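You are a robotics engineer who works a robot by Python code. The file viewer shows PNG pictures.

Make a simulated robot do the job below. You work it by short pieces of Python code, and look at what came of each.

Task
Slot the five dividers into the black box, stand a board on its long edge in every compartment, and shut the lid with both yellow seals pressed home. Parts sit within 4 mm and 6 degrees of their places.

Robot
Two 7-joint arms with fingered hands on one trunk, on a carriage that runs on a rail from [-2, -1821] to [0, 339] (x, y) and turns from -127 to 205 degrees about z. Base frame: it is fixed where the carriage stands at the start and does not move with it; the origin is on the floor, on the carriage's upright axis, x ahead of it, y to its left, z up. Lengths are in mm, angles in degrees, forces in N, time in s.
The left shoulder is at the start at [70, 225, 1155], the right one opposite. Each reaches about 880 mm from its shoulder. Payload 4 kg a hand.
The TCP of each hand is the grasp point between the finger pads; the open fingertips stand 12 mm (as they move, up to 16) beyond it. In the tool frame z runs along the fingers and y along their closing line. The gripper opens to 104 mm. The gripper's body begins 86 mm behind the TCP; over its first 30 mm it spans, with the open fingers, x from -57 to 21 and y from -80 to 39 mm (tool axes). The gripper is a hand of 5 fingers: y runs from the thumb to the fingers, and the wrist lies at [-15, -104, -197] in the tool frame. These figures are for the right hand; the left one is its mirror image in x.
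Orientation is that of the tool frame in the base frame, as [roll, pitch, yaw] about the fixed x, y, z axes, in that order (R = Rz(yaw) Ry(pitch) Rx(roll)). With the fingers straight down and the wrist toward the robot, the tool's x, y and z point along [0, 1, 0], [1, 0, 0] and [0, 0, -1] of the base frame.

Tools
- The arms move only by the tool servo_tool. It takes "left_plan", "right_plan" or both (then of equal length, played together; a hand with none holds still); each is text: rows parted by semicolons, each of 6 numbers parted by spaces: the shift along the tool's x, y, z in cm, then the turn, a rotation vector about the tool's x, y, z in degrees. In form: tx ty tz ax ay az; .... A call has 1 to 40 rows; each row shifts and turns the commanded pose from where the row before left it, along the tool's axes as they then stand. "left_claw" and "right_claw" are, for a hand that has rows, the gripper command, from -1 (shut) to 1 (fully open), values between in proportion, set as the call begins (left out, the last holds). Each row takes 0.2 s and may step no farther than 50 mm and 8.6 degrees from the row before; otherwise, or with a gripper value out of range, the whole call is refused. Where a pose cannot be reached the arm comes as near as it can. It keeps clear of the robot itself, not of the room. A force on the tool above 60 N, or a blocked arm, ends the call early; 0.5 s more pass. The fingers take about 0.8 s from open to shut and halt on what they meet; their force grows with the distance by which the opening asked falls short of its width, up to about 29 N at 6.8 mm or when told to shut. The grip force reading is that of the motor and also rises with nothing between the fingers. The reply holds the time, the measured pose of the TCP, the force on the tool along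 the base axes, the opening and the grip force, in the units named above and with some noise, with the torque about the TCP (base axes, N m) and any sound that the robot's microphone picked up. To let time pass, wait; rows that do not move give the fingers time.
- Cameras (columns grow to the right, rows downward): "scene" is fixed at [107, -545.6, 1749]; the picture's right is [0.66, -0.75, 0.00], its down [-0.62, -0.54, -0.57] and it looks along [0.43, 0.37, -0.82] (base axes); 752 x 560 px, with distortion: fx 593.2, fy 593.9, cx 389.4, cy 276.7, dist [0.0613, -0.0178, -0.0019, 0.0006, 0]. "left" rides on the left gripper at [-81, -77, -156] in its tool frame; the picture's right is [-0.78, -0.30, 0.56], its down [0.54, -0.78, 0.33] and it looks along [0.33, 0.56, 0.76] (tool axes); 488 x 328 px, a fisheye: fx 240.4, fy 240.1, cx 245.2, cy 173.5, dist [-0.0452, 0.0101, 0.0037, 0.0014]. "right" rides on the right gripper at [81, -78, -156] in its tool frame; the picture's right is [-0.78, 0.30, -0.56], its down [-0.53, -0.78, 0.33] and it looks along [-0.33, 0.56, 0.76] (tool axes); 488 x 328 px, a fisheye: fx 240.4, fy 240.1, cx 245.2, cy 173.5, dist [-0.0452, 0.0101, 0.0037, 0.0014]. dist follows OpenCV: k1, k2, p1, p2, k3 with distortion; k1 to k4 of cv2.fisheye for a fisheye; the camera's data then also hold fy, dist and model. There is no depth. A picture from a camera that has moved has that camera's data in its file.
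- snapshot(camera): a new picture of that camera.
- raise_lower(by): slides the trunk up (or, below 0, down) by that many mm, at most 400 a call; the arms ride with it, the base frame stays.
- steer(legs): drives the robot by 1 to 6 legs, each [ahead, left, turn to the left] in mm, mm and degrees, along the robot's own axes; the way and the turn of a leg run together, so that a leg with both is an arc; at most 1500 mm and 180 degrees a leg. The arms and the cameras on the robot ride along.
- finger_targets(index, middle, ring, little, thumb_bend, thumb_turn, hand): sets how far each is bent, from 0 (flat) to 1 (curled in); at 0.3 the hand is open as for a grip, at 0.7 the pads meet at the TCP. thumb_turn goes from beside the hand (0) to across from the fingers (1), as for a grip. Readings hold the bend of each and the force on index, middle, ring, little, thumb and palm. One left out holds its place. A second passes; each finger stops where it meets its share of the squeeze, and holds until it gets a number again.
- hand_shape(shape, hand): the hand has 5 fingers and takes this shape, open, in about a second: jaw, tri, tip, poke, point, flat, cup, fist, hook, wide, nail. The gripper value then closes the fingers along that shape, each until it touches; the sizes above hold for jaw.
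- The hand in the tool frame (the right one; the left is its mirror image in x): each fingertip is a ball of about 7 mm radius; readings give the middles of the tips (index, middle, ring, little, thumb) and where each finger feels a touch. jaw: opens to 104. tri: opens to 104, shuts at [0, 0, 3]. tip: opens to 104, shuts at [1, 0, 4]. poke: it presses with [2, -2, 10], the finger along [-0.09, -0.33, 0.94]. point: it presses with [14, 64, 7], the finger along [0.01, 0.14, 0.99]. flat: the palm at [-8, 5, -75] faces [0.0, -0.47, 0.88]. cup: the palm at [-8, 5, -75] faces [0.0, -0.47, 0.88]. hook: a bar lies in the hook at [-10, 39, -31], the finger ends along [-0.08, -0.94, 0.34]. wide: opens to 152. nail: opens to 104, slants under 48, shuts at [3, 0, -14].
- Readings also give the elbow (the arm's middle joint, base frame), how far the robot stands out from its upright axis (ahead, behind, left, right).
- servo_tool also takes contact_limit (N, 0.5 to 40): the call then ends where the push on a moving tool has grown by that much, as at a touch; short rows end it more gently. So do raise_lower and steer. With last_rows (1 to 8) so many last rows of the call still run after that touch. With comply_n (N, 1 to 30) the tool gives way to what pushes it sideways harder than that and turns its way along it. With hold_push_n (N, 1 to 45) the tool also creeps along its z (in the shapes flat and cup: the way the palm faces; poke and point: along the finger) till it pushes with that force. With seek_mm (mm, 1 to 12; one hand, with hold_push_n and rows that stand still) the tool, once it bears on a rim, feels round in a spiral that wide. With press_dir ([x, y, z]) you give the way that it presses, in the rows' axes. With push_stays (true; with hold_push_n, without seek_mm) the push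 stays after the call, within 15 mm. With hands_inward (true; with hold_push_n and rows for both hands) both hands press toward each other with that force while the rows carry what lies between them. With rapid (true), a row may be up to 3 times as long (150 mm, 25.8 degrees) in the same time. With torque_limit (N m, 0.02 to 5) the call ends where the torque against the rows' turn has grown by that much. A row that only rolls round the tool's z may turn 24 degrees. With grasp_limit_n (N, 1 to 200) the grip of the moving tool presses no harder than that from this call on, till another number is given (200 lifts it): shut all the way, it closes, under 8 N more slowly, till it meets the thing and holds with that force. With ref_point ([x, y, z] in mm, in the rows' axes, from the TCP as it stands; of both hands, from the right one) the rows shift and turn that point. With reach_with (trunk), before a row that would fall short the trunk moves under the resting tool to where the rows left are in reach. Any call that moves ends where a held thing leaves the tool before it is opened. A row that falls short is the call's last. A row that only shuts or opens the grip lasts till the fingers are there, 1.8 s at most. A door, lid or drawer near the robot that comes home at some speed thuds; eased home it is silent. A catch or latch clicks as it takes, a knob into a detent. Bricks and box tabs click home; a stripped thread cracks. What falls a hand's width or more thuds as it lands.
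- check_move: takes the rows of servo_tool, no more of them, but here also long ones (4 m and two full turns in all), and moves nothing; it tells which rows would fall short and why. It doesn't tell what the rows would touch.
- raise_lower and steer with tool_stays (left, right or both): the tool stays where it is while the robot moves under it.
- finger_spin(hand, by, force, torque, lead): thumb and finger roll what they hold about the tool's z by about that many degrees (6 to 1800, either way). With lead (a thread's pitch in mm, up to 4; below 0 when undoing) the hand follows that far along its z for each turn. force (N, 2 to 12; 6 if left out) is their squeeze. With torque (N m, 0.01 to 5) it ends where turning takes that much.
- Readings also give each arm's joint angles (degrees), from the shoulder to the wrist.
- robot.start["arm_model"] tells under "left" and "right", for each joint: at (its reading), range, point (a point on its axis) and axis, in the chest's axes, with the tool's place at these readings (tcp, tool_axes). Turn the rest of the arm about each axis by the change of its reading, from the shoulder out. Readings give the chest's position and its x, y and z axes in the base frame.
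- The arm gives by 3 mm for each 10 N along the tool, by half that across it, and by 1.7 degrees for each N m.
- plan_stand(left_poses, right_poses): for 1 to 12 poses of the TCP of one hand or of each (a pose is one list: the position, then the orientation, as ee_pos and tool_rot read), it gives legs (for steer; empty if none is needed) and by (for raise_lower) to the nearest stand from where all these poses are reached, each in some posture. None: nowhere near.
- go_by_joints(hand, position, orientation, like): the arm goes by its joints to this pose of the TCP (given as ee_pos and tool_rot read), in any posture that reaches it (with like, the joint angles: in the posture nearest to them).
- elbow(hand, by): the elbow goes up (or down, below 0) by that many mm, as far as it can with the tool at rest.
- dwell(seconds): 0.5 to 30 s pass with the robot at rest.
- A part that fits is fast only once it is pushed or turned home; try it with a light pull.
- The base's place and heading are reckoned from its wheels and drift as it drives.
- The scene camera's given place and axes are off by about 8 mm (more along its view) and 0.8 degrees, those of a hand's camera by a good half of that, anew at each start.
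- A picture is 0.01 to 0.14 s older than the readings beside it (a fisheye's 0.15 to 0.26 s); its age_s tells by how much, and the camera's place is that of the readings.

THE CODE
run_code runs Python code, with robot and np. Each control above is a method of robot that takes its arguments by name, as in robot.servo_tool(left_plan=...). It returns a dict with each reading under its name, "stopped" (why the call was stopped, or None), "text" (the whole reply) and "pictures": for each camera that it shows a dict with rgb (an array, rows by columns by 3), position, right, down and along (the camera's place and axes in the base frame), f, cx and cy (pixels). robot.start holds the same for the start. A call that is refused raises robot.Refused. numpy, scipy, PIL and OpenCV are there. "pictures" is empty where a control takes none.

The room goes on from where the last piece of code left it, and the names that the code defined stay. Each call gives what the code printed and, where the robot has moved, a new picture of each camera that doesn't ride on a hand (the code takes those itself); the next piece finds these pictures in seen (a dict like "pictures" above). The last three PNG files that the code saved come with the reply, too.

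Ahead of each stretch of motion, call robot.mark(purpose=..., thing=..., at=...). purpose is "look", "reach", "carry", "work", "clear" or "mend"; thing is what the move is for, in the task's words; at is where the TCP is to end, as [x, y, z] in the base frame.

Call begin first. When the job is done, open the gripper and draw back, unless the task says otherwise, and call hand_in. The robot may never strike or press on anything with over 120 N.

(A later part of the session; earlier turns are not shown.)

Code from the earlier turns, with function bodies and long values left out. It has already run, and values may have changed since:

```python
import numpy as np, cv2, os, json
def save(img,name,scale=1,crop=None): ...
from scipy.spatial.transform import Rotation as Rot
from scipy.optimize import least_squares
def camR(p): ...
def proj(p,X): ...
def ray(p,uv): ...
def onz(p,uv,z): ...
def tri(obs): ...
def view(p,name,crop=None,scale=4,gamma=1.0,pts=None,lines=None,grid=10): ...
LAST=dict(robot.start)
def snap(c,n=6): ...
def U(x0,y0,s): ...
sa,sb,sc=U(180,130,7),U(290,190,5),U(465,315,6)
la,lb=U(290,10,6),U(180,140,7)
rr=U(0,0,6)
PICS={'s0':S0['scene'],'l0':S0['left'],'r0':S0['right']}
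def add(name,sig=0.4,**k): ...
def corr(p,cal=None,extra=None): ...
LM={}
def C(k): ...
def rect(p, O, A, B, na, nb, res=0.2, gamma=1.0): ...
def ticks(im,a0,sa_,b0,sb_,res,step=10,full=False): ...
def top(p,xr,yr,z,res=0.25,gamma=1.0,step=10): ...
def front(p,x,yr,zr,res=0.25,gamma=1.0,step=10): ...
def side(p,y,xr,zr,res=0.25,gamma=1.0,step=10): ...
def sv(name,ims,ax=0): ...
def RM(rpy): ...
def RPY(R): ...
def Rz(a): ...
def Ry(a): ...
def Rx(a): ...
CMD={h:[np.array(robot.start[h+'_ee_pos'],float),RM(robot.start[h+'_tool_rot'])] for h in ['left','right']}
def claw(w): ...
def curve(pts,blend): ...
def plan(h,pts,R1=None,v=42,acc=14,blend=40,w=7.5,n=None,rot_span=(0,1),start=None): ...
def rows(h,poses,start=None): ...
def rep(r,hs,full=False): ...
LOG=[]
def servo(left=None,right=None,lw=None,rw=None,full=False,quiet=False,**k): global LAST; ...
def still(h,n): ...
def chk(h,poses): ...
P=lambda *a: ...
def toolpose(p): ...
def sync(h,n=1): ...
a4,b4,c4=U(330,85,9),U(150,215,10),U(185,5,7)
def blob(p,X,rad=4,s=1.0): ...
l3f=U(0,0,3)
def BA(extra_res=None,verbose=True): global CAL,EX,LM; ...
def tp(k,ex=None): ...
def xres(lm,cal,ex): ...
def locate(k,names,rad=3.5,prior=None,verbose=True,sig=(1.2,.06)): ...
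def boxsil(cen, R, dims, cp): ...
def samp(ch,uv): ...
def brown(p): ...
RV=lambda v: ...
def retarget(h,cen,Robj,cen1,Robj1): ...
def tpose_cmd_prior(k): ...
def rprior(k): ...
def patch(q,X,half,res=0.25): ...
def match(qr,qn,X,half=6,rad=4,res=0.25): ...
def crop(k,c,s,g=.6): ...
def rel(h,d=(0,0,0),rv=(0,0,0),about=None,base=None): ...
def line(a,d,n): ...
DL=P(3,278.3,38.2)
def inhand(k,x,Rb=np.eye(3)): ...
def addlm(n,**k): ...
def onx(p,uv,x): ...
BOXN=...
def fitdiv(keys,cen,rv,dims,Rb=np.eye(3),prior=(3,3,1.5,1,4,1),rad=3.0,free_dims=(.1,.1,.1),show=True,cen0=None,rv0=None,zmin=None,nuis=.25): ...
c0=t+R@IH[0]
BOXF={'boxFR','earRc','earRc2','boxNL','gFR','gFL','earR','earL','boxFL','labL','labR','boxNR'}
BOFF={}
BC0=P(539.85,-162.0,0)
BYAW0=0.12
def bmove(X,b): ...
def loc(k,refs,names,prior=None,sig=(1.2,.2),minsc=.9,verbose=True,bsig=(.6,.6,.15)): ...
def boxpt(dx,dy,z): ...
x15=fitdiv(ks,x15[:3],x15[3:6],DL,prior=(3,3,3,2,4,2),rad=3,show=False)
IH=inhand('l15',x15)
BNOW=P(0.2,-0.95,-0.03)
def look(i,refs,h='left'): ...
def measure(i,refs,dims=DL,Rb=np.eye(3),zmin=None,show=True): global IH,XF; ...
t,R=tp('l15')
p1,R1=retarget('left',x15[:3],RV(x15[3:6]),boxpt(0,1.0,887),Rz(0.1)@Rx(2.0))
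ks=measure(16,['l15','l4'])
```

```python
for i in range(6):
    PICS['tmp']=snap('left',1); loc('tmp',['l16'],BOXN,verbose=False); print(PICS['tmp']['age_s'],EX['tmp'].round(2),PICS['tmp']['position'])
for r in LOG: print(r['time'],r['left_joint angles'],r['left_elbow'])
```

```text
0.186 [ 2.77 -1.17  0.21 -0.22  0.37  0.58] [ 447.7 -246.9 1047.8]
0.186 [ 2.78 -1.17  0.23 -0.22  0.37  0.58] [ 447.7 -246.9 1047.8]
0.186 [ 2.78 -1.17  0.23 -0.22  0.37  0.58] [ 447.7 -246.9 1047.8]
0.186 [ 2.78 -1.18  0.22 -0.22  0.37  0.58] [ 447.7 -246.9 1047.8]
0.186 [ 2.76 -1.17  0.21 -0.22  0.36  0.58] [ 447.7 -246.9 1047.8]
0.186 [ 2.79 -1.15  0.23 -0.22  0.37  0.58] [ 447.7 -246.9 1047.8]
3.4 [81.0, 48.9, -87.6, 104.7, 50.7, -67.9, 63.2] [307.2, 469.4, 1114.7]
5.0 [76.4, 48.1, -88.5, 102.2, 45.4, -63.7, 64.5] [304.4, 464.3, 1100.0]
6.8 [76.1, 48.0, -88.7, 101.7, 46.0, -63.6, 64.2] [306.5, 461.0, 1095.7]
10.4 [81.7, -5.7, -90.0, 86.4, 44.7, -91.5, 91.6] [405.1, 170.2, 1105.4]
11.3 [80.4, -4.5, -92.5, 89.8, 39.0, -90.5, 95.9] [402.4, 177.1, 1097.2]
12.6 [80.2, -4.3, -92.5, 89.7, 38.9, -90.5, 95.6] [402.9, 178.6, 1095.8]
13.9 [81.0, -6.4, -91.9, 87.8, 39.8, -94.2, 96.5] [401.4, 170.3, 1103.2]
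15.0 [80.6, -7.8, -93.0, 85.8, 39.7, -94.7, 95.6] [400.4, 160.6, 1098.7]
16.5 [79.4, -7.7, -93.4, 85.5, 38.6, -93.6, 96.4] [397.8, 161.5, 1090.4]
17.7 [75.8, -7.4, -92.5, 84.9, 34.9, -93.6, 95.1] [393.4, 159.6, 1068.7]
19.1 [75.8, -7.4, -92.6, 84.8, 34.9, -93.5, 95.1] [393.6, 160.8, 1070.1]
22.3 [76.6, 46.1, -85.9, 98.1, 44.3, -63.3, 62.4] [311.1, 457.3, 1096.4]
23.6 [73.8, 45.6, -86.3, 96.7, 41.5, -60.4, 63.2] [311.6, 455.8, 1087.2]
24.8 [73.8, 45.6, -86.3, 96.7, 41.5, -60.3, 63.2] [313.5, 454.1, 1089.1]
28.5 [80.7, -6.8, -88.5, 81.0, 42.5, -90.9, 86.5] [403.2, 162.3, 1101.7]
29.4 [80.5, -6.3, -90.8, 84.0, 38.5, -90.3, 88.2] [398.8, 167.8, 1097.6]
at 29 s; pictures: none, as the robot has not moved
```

```python
CMD['left']=[p1,R1]
r=robot.dwell(seconds=0.5); LAST.update(r); rep(r,['left'])
ks=measure(17,['l15','l4'],show=False)
print('groove',boxpt(0,139.6,861).round(2),boxpt(0,-139.6,861).round(2))
```

```text
t 29.9 stopped None []
left pos [ 539.3 -163.7  902.5] rot [175.0, -2.3, 88.5] d [-0.8 -1.1  2. ] [0.42 0.35 0.02] F [-0.3, 0.1, -0.8] T [-0.01, -0.01, -0.01] w 0.3 gf 15.4
   ff [5.6, 6.8, 0.0, 0.0, 12.5, 0.1] tips [[-8.8, 6.6, 4.5], [9.1, 5.1, 3.6], [25.1, -5.2, -65.9], [36.7, -5.0, -70.5], [-0.1, -6.9, 2.2]] q [80.5, -6.3, -90.8, 83.9, 38.5, -90.3, 88.2]
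   extra {'left_mean force': [0.19, -0.05, -0.36], 'left_touch': [[-9.0, 1.3, 3.1], [9.0, 0.7, 3.9], None, None, [0.6, -2.2, 3.4]], 'right_mean force': [0.39, 0.32, 0.06]}
l17 [ 0.15  0.09 -1.47 -0.08 -0.06 -0.05] [0.24 0.32 0.26] box [ 0.17 -0.91 -0.01] [0.17 0.14 0.05] n 18 {'gFR': [-0.3, 0.4], 'earR': [-0.1, -0.9], 'hdR': [-0.4, 0.2]}
  true tcp [ 540.71 -162.55  901.53] vs cmd [0.57 0.06 1.03] [ 0.22  0.21 -0.05]
expected [ 540.04 -161.11  888.03] [ 2.53  0.12 -0.25]
cen [ 540.25 -161.4   887.97] [0.33 0.42 0.48] rot [ 2.69  0.29 -0.14] [0.33 0.54 0.2 ] nuis [-0.1  0.   0.1  0.   0.1  0.2 -0.   0.   0.   0.1 -0.1 -0. ] n [175, 156, 50]
bottom ends [[540.52, -21.5, 875.42], [539.79, -299.5, 862.37]] top ends [[540.71, -23.29, 913.57], [539.98, -301.29, 900.52]]
in hand [ 0.64 -1.71 13.5 ] [0.65 5.5  1.38]
groove [539.83 -23.35 861.  ] [ 540.27 -302.55  861.  ]
at 30 s; pictures: scene
```

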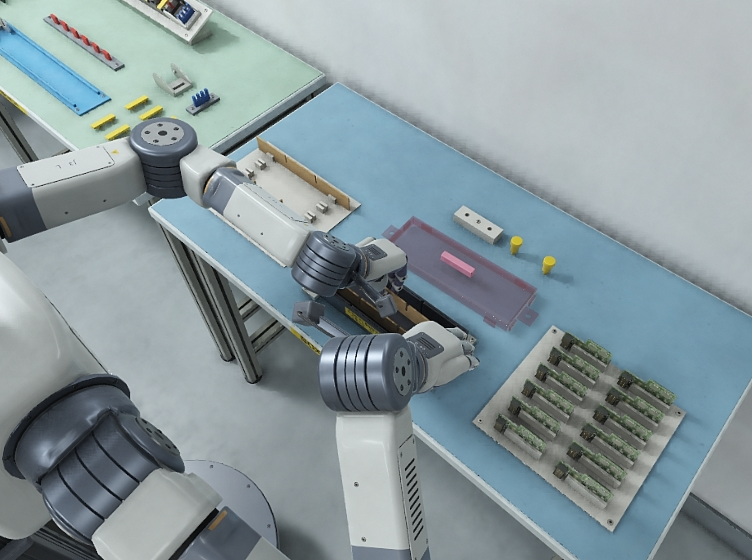

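```python
def objposes(h,x,targets,Rb=np.eye(3)):
    return [retarget(h,x[:3],RV(x[3:6])@Rb,c,Q@Rb) for c,Q in targets]
yw=Rz(BYAW0+BNOW[2])
def longseq(dx):
    return [(boxpt(dx,0.9,886.5),yw@Rx(2.6)),(boxpt(dx,0.7,883),yw@Rx(2.6)),(boxpt(dx,0.3,880.5),yw@Rx(2.5)),(boxpt(dx,-0.9,879.5),yw@Rx(2.2)),(boxpt(dx,-1.0,878),yw@Rx(1.5)),(boxpt(dx,-0.9,875.5),yw@Rx(0.8)),(boxpt(dx,-0.5,872),yw@Rx(0.3)),(boxpt(dx,-0.1,869),yw)]
ps=objposes('left',XF,longseq(0))
r=servo(left=ps+[ps[-1]],contact_limit=6)
PICS['l18']=snap('left',3)
sv('a.png',[crop('l18',(150,100,440,310),5,.55)])
```

```text
t 32.0 stopped stopped in row 8 (left hand): the force on the tool changed by as much as was asked; the commanded pose now lies on the row's line, as far along as the tool got []
left pos [ 539.9 -163.7  893.3] rot [174.3, -0.2, 89.0] d [-0.5 -0.1 10.7] [ 0.78 -0.21  0.32] F [0.3, 2.4, 0.5] T [0.0, -0.01, 0.01] w 0.3 gf 14.6
   ff [5.7, 7.2, 0.0, 0.0, 12.9, 0.0] tips [[-8.8, 6.6, 4.5], [9.5, 5.9, 3.7], [25.1, -5.2, -65.9], [36.7, -5.0, -70.5], [1.1, -7.2, 2.0]] q [78.9, -5.7, -91.2, 84.4, 36.3, -88.9, 90.1]
   extra {'left_touch': [[-8.6, 1.2, 3.1], [8.9, 0.9, 4.5], None, None, [1.2, -2.2, 2.4]], "left joints allow a turn about the tool's z of": [150.0, -40.0], 'stopped in row 8 (left hand)': "the force on the tool changed by as much as was asked; the commanded pose now lies on the row's line, as far along as the tool got"}
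at 32 s; pictures: scene, a.png
```

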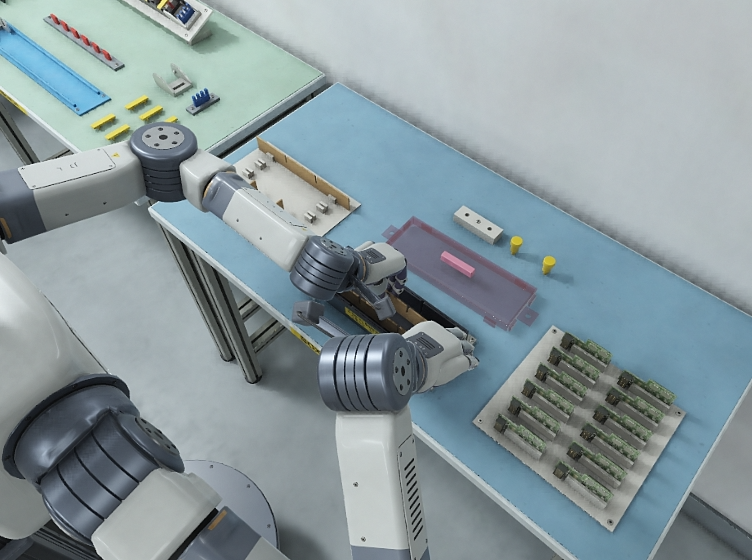

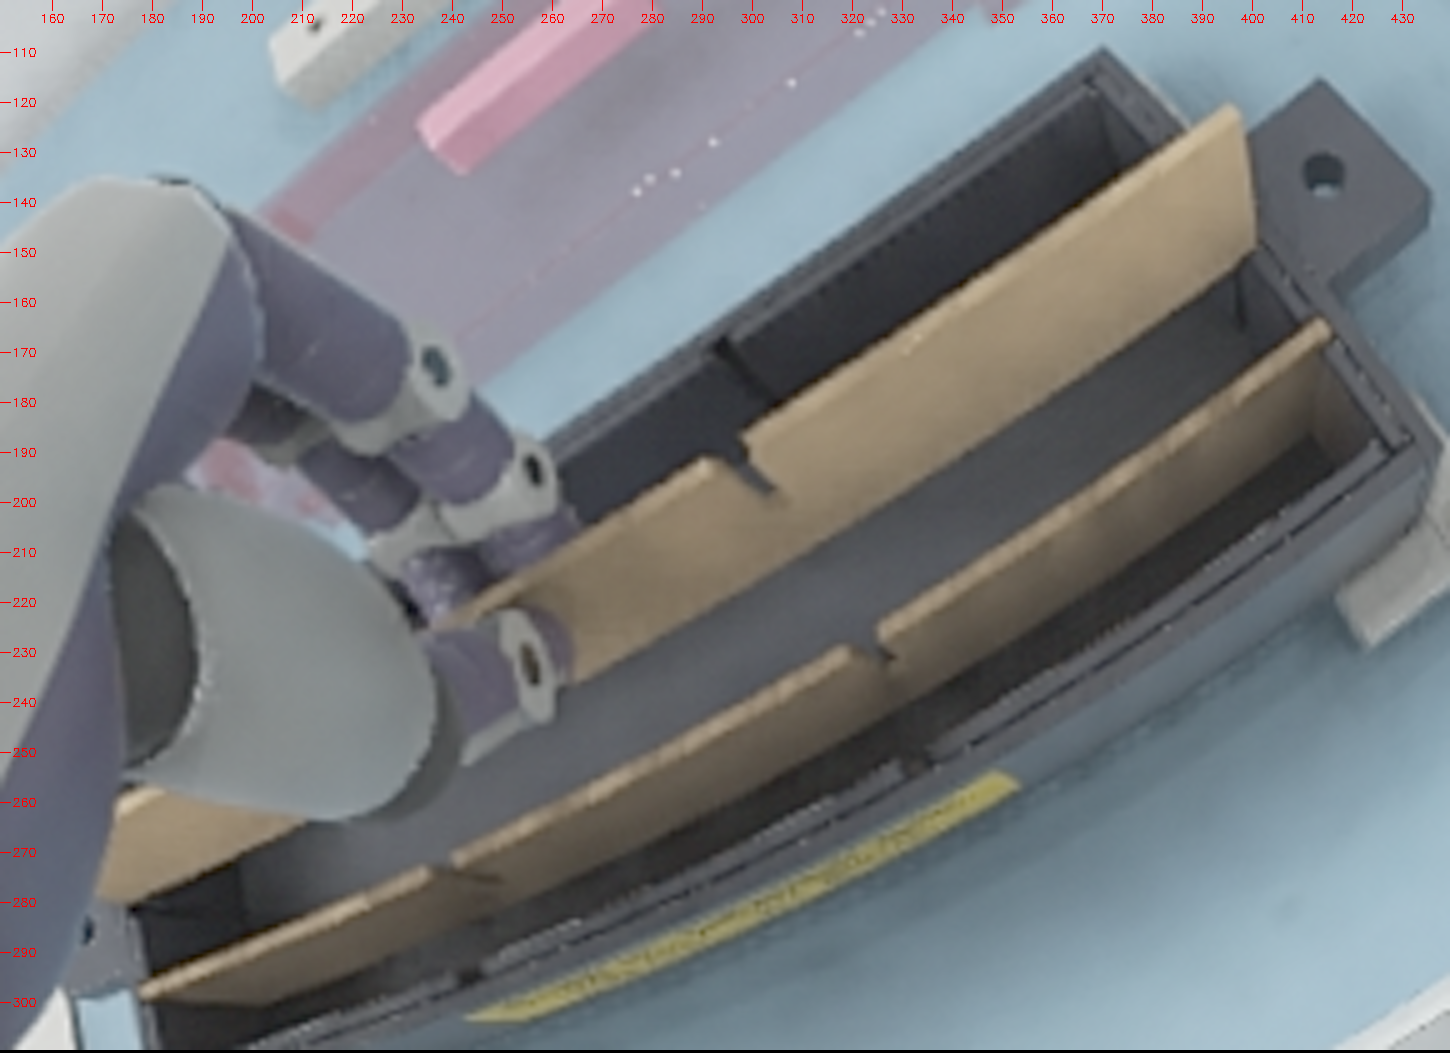

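```python
ks=measure(19,['l17','l15'],show=False)
sv('a.png',[np.concatenate([crop(k,c,10,.5) for c in [(155,250,212,305),(375,115,425,170)]],1) for k in ['l17','l19']])
sv('b.png',[top(C(k),(500,580),yr,861,0.12,0.5) for k,yr in [('l19',(-55,0)),('l19',(-325,-275)),('r19',(-325,-275))]],1)
```

```text
l19 [ 1.06  0.4  -1.82 -0.02 -0.12 -0.06] [0.21 0.28 0.21] box [ 0.16 -0.91 -0.03] [0.14 0.12 0.04] n 21 {'h2': [0.4, -0.3], 'gFR': [-0.6, 0.6], 'labL': [0.6, -0.1]}
  true tcp [ 542.12 -163.99  891.39] vs cmd [ 2.22 -0.29 -1.91] [ 0.05 -0.16 -0.05]
expected [ 541.82 -163.28  877.8 ] [ 0.83 -0.37  0.36]
cen [ 541.82 -163.34  877.63] [0.34 0.42 0.48] rot [ 0.79  0.76 -0.49] [0.33 0.56 0.2 ] nuis [-0.1  0.   0.1  0.1  0.1  0.1 -0.  -0.1 -0.   0.  -0.1 -0. ] n [172, 144, 49]
bottom ends [[542.77, -23.94, 860.45], [540.36, -302.21, 856.61]] top ends [[543.28, -24.48, 898.64], [540.87, -302.74, 894.81]]
in hand [ 0.58 -1.72 13.67] [0.56 6.63 0.53]
at 32 s; pictures: a.png, b.png
```

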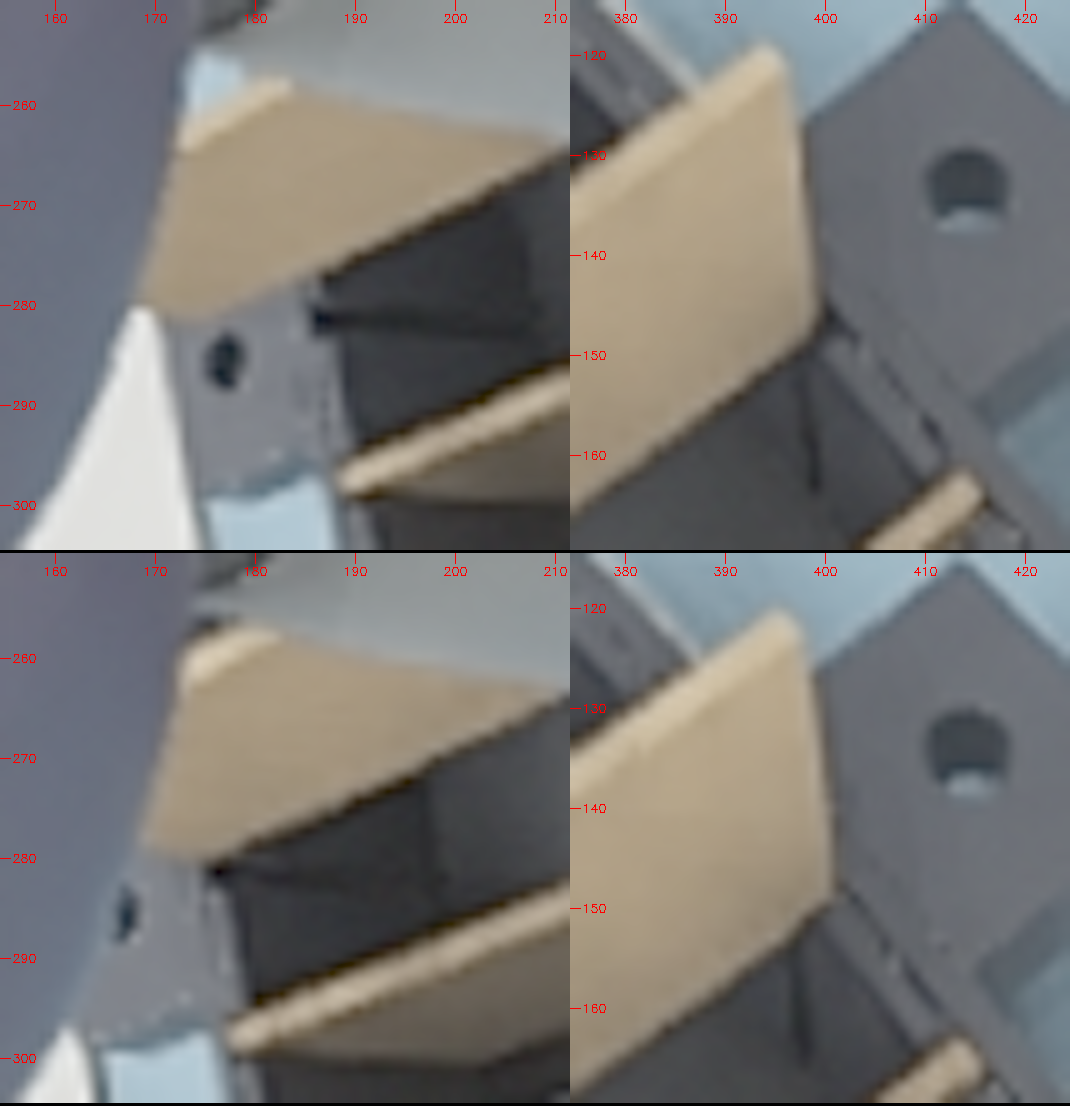

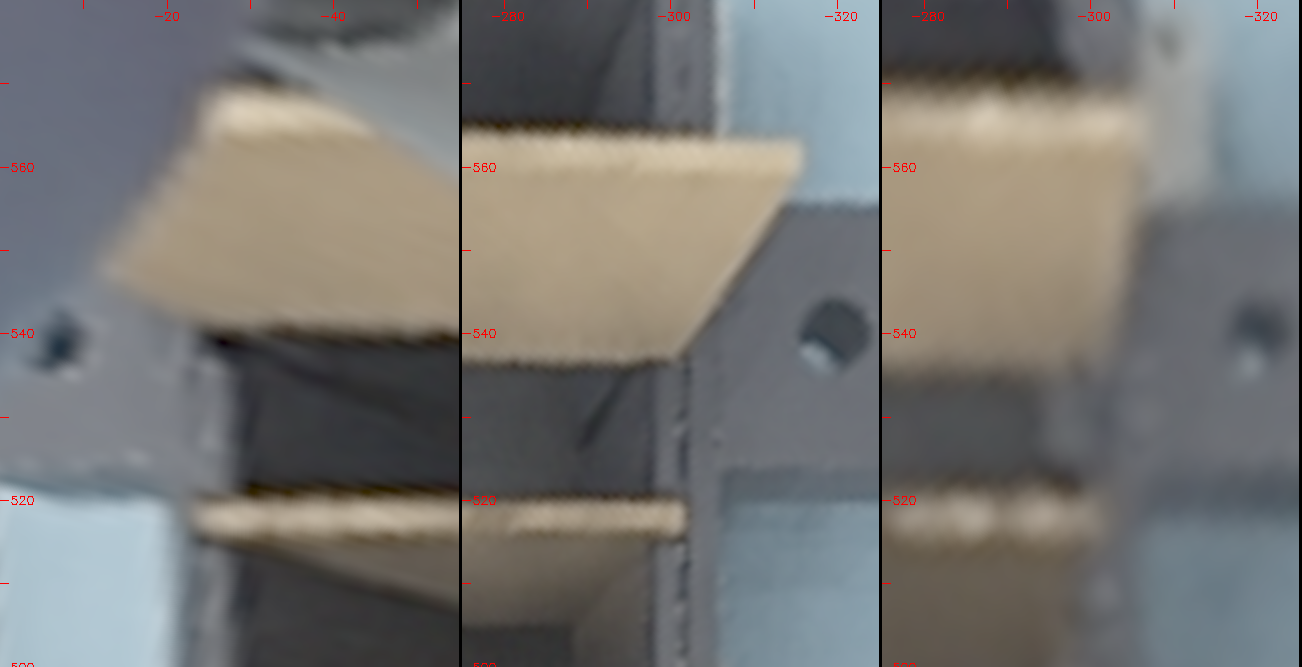

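```python
seq=[(boxpt(0,-0.3,878.2),yw@Rx(1.2)),(boxpt(0,-0.3,878.2),yw@Rx(1.2)),(boxpt(0,-0.3,876),yw@Rx(0.6)),(boxpt(0,-0.2,873.5),yw@Rx(0.2)),(boxpt(0,0,871),yw)]
x_=XF.copy(); x_[4]=0.3; x_[5]=0.0
ps=objposes('left',x_,seq); print([p[0].round(1) for p in ps],CMD['left'][0])
r=servo(left=ps+[ps[-1]],contact_limit=6)
PICS['l20']=snap('left',3)
loc('l20',['l19','l17'],BOXN)
sv('a.png',[crop('l20',(150,100,440,310),5,.55)])
```

```text
[array([ 540.3, -164. ,  892. ]), array([ 540.3, -164. ,  892. ]), array([ 540.3, -163.9,  889.8]), array([ 540.3, -163.7,  887.3]), array([ 540.3, -163.4,  884.8])] [ 542.12427695 -163.98733794  891.39318267]
t 33.3 stopped None []
left pos [ 538.6 -164.7  887.4] rot [174.0, 0.8, 88.8] d [-1.7 -1.3  2.6] [-0.26  0.18 -0.24] F [0.5, 1.6, 2.6] T [0.04, 0.02, 0.01] w 0.3 gf 14.8
   ff [5.8, 7.5, 0.0, 0.1, 12.9, 0.0] tips [[-8.8, 6.6, 4.5], [9.5, 5.9, 3.7], [25.1, -5.2, -65.9], [36.7, -5.0, -70.5], [1.1, -7.2, 2.0]] q [78.1, -5.0, -91.4, 85.6, 35.2, -88.2, 91.1]
   extra {'left_touch': [[-9.0, 2.4, 3.6], [9.7, 1.2, 4.4], None, None, [1.1, -1.7, 2.7]], "left joints allow a turn about the tool's z of": [150.0, -40.0]}
l20 [ 0.96 -0.59  1.   -0.11 -0.11 -0.06] [0.21 0.29 0.22] box [ 0.05 -0.99 -0.01] [0.16 0.13 0.05] n 21 {'earR': [0.0, -0.5]}
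  true tcp [ 538.8  -164.4   887.35] vs cmd [-1.49 -0.99  2.57] [-0.37  0.1  -0.36]
at 33 s; pictures: scene, a.png
```

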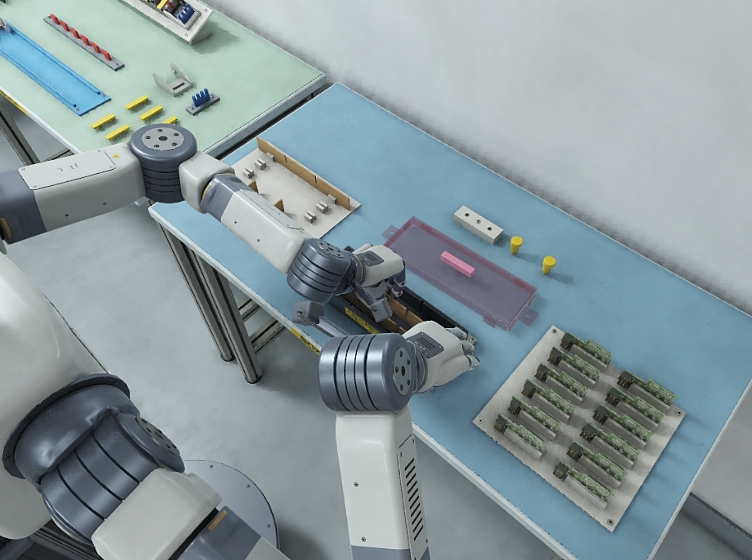

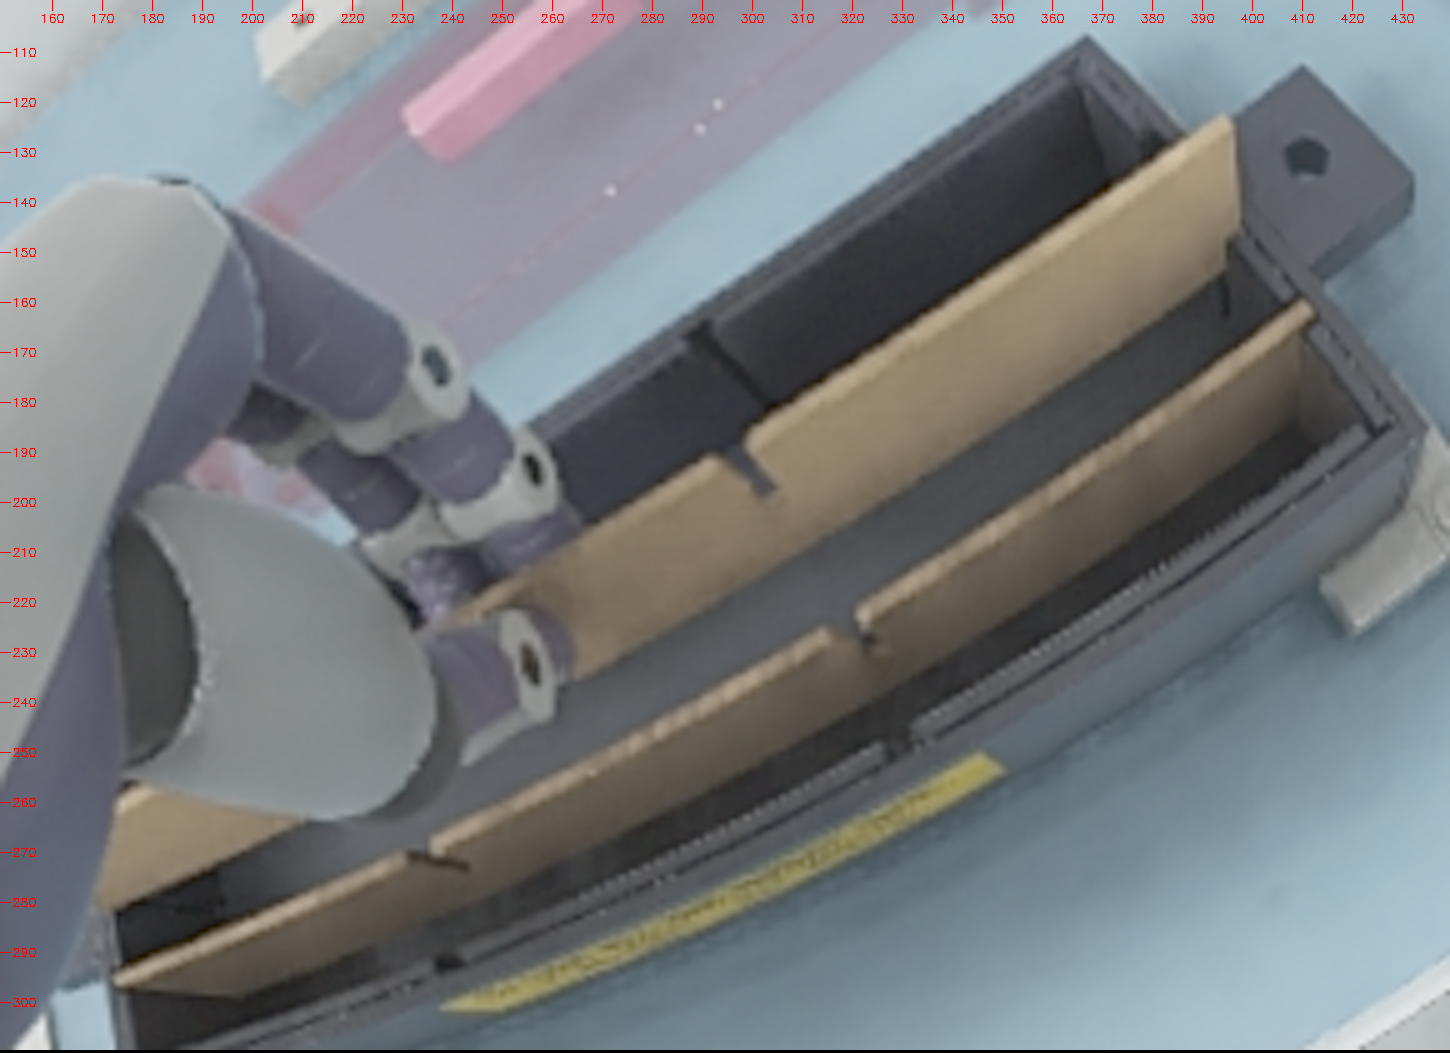

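```python
CMD_keep=[CMD['left'][0].copy(),CMD['left'][1].copy()]
ks=measure(21,['l19','l17'],show=False,zmin=861)
CMD['left']=CMD_keep
sv('a.png',[np.concatenate([crop(k,c,12,.5) for c in [(155,250,212,305),(375,115,425,170)]],1) for k in ['l21']])
sv('b.png',[top(C(k),(500,580),yr,861,0.12,0.5) for k,yr in [('l21',(-55,0)),('l21',(-325,-275)),('r21',(-325,-275))]],1)
```

```text
l21 [ 0.98 -0.56  0.99 -0.11 -0.11 -0.07] [0.2  0.28 0.21] box [ 0.09 -1.   -0.02] [0.14 0.12 0.04] n 21 {'earR': [0.1, -0.5]}
  true tcp [ 538.82 -164.38  887.34] vs cmd [-1.46 -0.97  2.56] [-0.37  0.1  -0.36]
expected [ 538.57 -164.01  873.56] [-0.37  0.56 -0.77]
cen [ 539.42 -162.75  873.35] [0.63 0.49 0.57] rot [ 0.73 -1.75 -0.34] [0.53 1.3  0.37] nuis [-0.1 -0.1  0.1  0.   0.1  0.1  0.1 -0.   0.   0.  -0.  -0. ] n [77, 60, 27]
bottom ends [[540.8, -23.37, 856.06], [539.21, -301.64, 852.47]] top ends [[539.63, -23.86, 894.24], [538.04, -302.13, 890.65]]
in hand [ 1.86 -0.92 13.93] [1.71 4.33 0.88]
at 33 s; pictures: a.png, b.png
```

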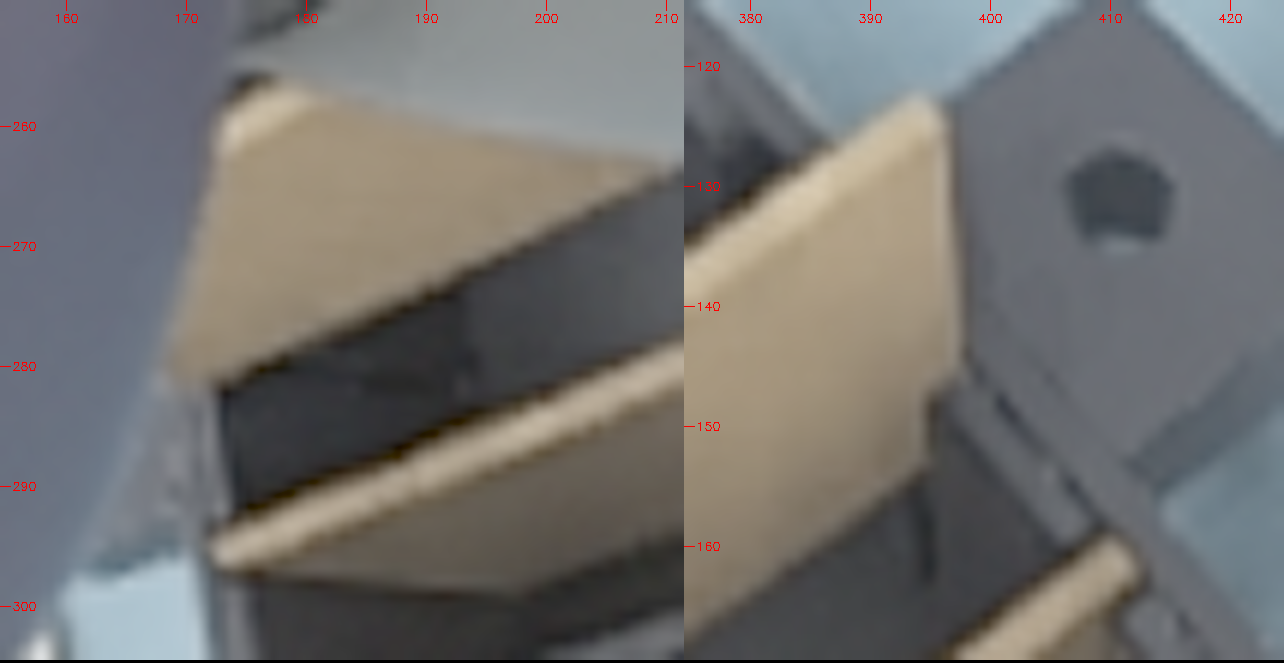

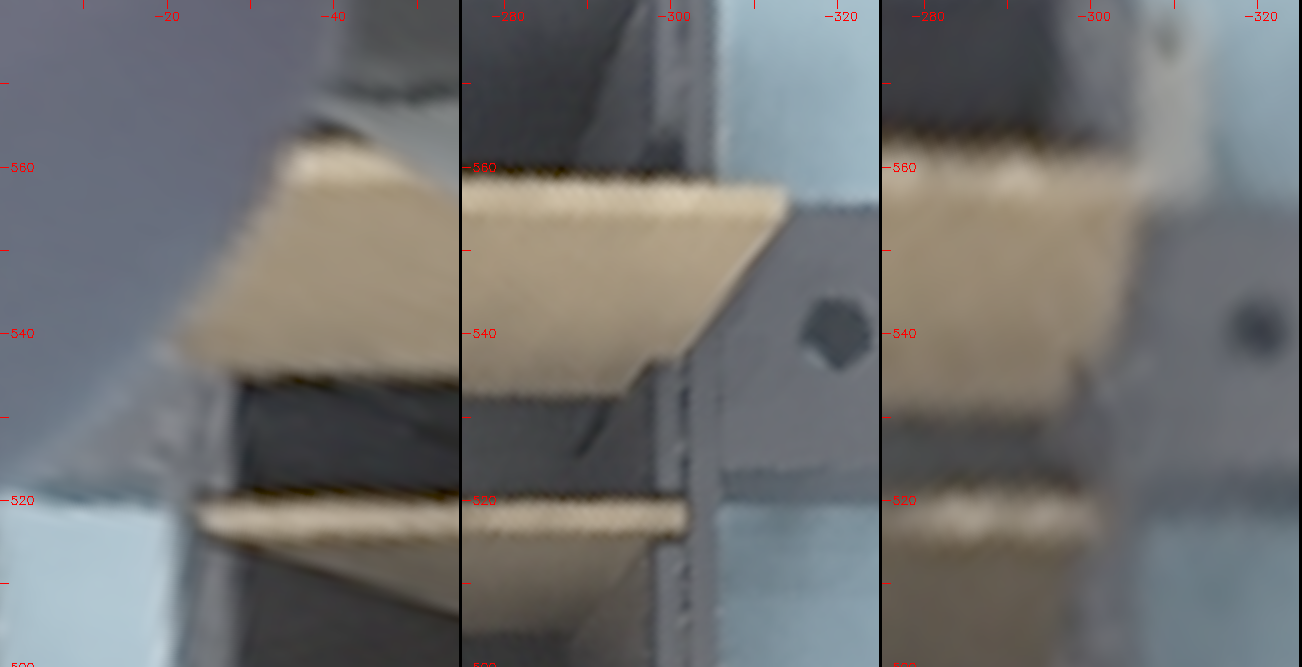

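```python
a=rel('left',(0.8,0,0.8)); b=rel('left',(1.5,0.1,0.8)); c=rel('left',(1.4,0.5,-3))
r=servo(left=[a,b,b,c,c])
PICS['l22']=snap('left',3)
loc('l22',['l21','l17'],BOXN)
sv('a.png',[crop('l22',(150,100,440,310),5,.55)])
```

```text
t 34.4 stopped None []
left pos [ 540.6 -163.9  883.7] rot [174.0, 0.9, 88.8] d [-1.1 -1.   1.9] [-0.36  0.18 -0.24] F [0.2, 1.5, 0.0] T [0.02, -0.05, -0.02] w 0.3 gf 14.9
   ff [5.3, 7.4, 0.1, 0.0, 13.0, 0.0] tips [[-8.8, 6.6, 4.5], [9.5, 5.9, 3.7], [25.1, -5.2, -65.9], [36.7, -5.0, -70.5], [1.1, -7.2, 2.0]] q [77.6, -4.9, -91.7, 85.1, 34.8, -87.6, 91.0]
   extra {'left_touch': [[-8.7, 0.7, 4.2], [9.3, 0.6, 3.9], None, None, [1.1, -2.5, 3.4]], "left joints allow a turn about the tool's z of": [150.0, -40.0]}
l22 [-0.16 -0.81  1.96 -0.04 -0.04  0.05] [0.2  0.27 0.2 ] box [ 0.02 -0.92  0.01] [0.15 0.13 0.05] n 21 {'labL': [0.5, -0.0]}
  true tcp [ 540.78 -164.26  883.99] vs cmd [-0.9  -1.35  2.22] [-0.29  0.11 -0.38]
at 34 s; pictures: scene, a.png
```

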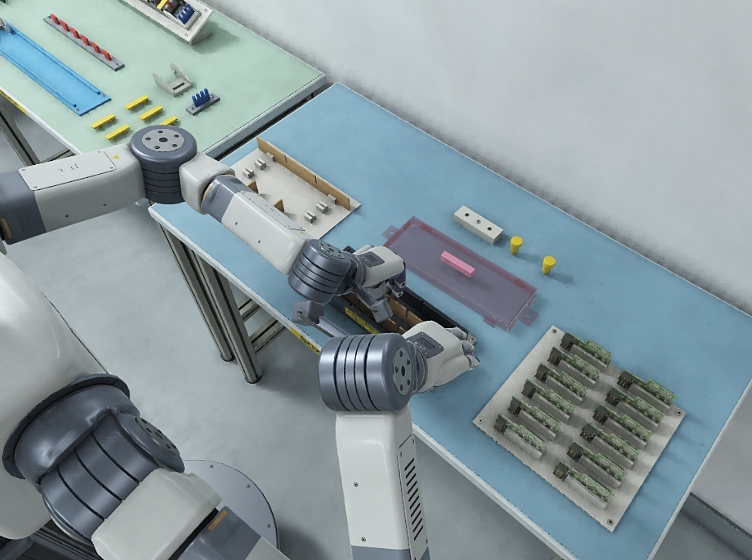

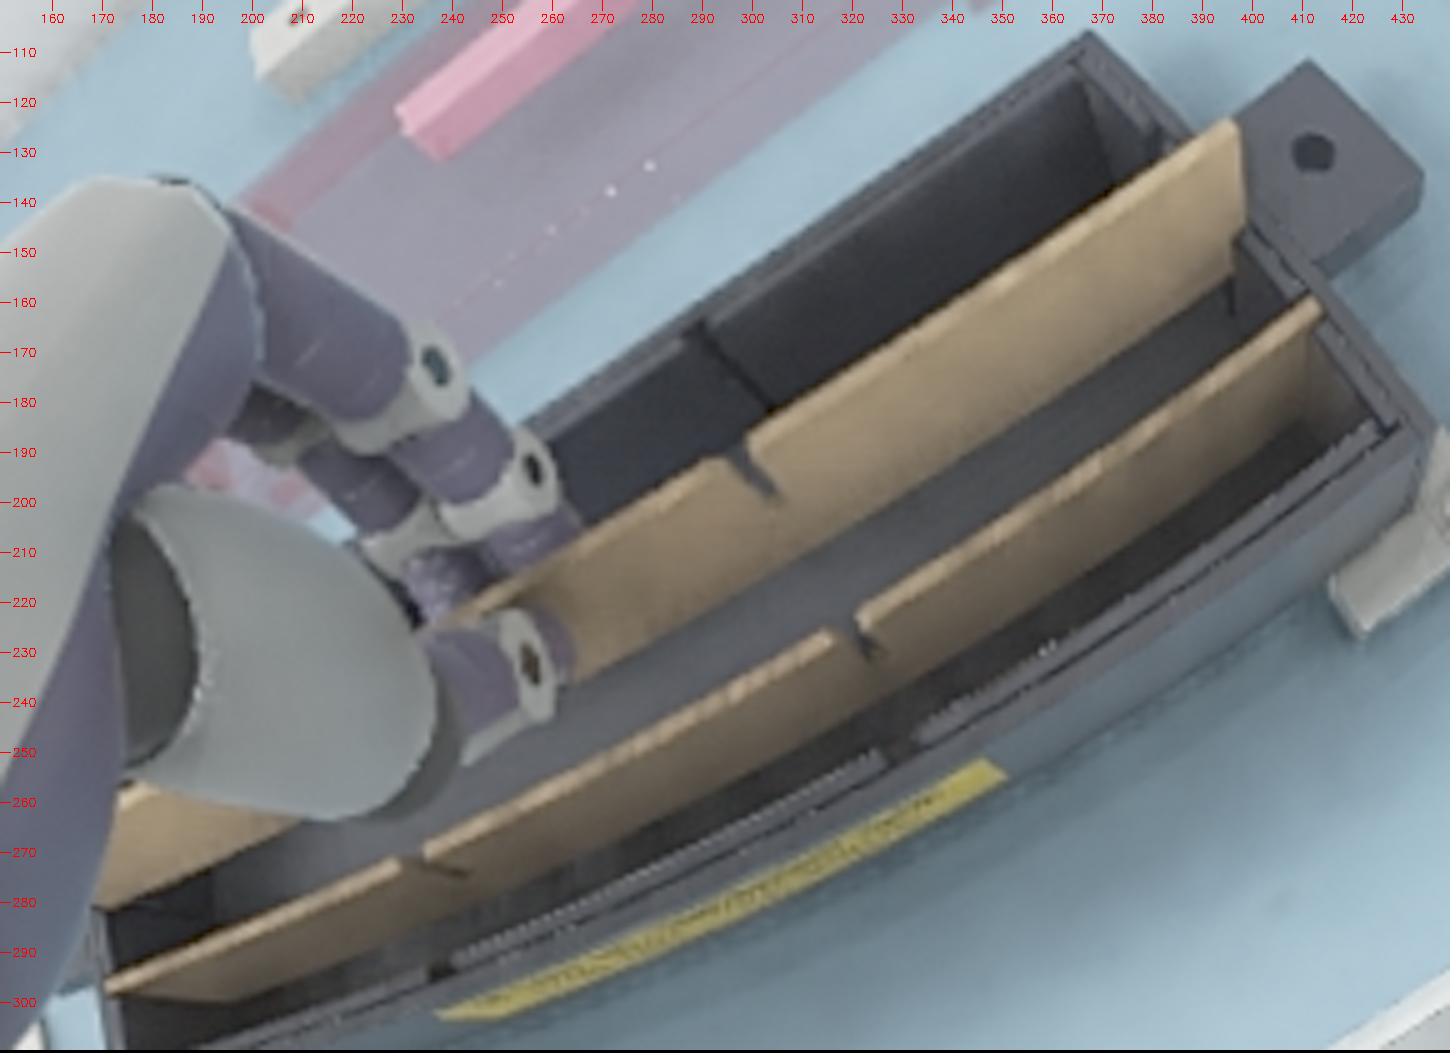

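```python
CMD_keep=[CMD['left'][0].copy(),CMD['left'][1].copy()]
PICS['s22']=snap('scene'); PICS['r22']=snap('right'); loc('r22',['r0'],BOXN,verbose=False); PICS['l22']=snap('left'); loc('l22',['l21','l17'],BOXN,verbose=False)
x22=fitdiv(['l22','r22','s22'],P(540,-163,870.3),P(2,0,0),DL,prior=(1,.5,.5,3,2,2),show=True); inhand('l22',x22)
sv('a.png',[np.concatenate([crop(k,c,12,.5) for c in [(155,250,212,305),(375,115,425,170)]],1) for k in ['l22']])
sv('b.png',[top(C(k),(500,580),yr,861,0.12,0.5) for k,yr in [('l22',(-55,0)),('l22',(-325,-275)),('r22',(-325,-275))]],1)
```

```text
cen [ 540.34 -163.17  870.38] [0.35 0.38 0.47] rot [ 1.85  0.04 -0.05] [0.52 0.8  0.3 ] nuis [ 0.  -0.  -0.   0.1  0.1  0.1  0.  -0.1 -0.  -0.   0.   0. ] n [98, 80, 26]
bottom ends [[540.45, -23.47, 855.79], [540.21, -301.63, 846.8]] top ends [[540.47, -24.71, 893.97], [540.23, -302.86, 884.98]]
in hand [ 1.27 -1.89 13.47] [2.74 6.11 1.15]
at 34 s; pictures: fit.png, a.png, b.png
```

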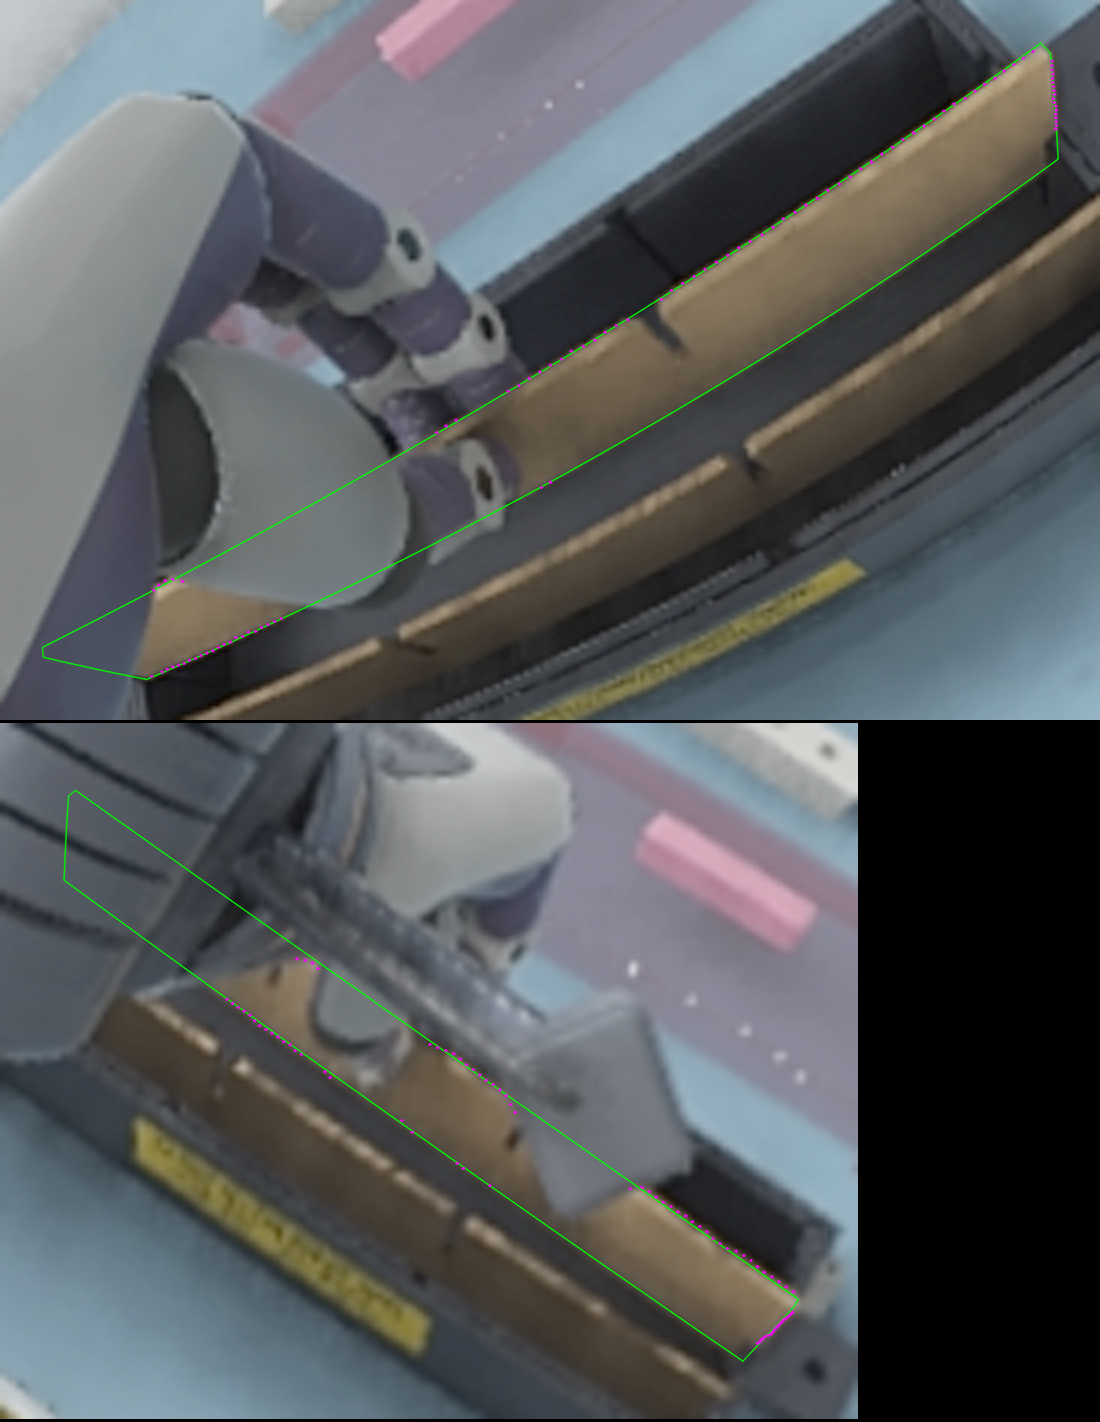

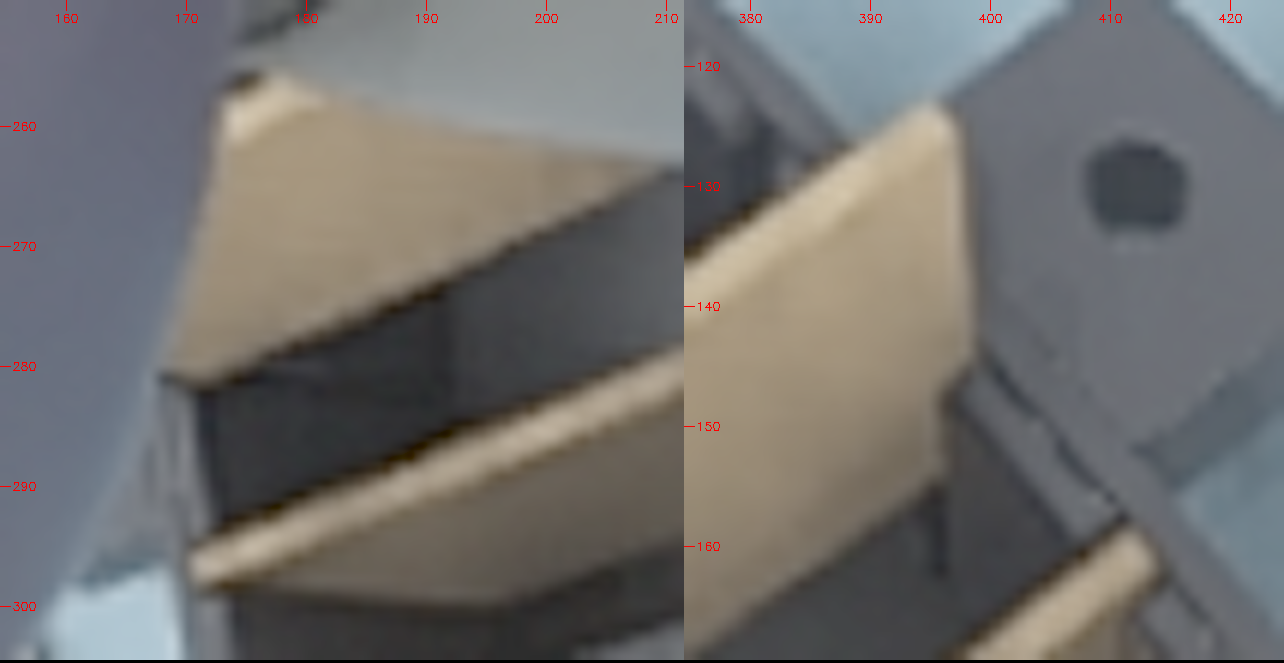

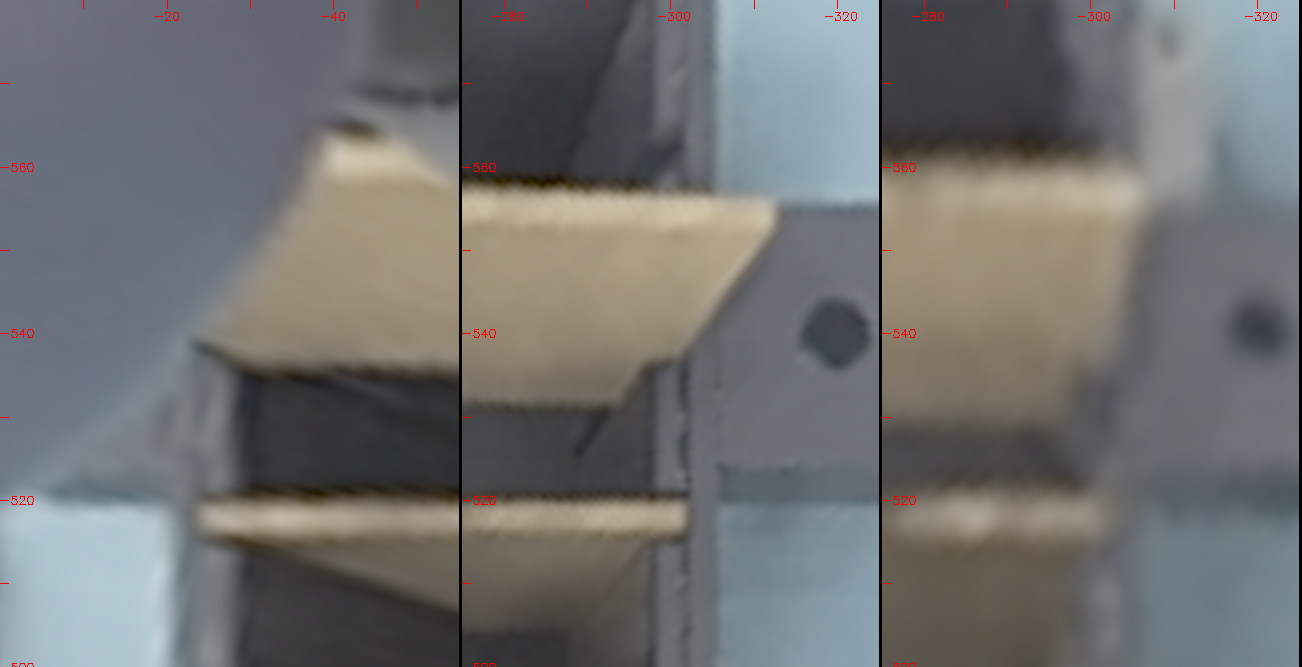

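```python
a=rel('left',(-0.2,0.6,-4),(-1.0,0,0)); b=rel('left',(0,0.3,-5),(-0.6,0,0),base=a)
r=servo(left=[a,b]+line(b,(0,0,-10),2),contact_limit=5)
if not r['stopped']:
    robot.mark(purpose='clear',thing='second long divider',at=[540,-162,895])
    r=servo(left=still('left',1),lw=8)
PICS['l23']=snap('left',3); loc('l23',['l22','l17'],BOXN)
sv('a.png',[crop('l23',(150,100,440,310),5,.55)])
```

```text
t 35.6 stopped None []
left pos [ 539.5 -161.8  864.1] rot [173.8, 2.6, 88.7] d [-2.   0.2  1.3] [-0.47  0.01 -0.34] F [0.0, 3.3, 2.4] T [0.03, 0.01, 0.01] w 0.3 gf 14.8
   ff [5.8, 7.3, 0.0, 0.1, 13.3, 0.0] tips [[-8.8, 6.6, 4.5], [9.5, 5.9, 3.7], [25.1, -5.2, -65.9], [36.7, -5.0, -70.5], [1.1, -7.2, 2.0]] q [75.3, -3.9, -92.6, 85.4, 32.3, -85.3, 92.7]
   extra {'left_touch': [[-9.3, 0.7, 2.7], [9.9, 1.0, 4.0], None, None, [1.5, -2.3, 3.2]], "left joints allow a turn about the tool's z of": [150.0, -40.0]}
t 37.0 stopped None []
left pos [ 539.9 -165.1  863.3] rot [173.9, 2.8, 88.6] d [-1.6 -3.1  0.5] [-0.66  0.11 -0.44] F [-0.3, -0.6, 0.1] T [-0.01, 0.0, -0.04] w 8.1 gf 0.0
   ff [0.1, 0.0, 0.0, 0.0, 0.3, 0.1] tips [[-8.7, 10.3, 3.3], [8.9, 11.1, 4.1], [25.3, -5.6, -61.0], [37.8, -5.6, -67.0], [1.1, -11.4, 2.6]] q [75.3, -4.0, -92.6, 85.3, 32.3, -85.2, 92.6]
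   extra {'left_mean force': [0.12, 1.13, 0.48], 'right_mean force': [0.18, -0.02, -0.13], "left joints allow a turn about the tool's z of": [150.0, -40.0]}
l23 [ 0.02 -0.18 -0.62 -0.07 -0.09 -0.03] [0.19 0.26 0.21] box [ 0.16 -0.78 -0.05] [0.17 0.12 0.05] n 19 {'h2': [0.3, -0.4]}
  true tcp [ 540.54 -164.    861.77] vs cmd [-0.94 -2.   -1.01] [-0.56  0.11 -0.46]
at 37 s; pictures: scene, a.png
```

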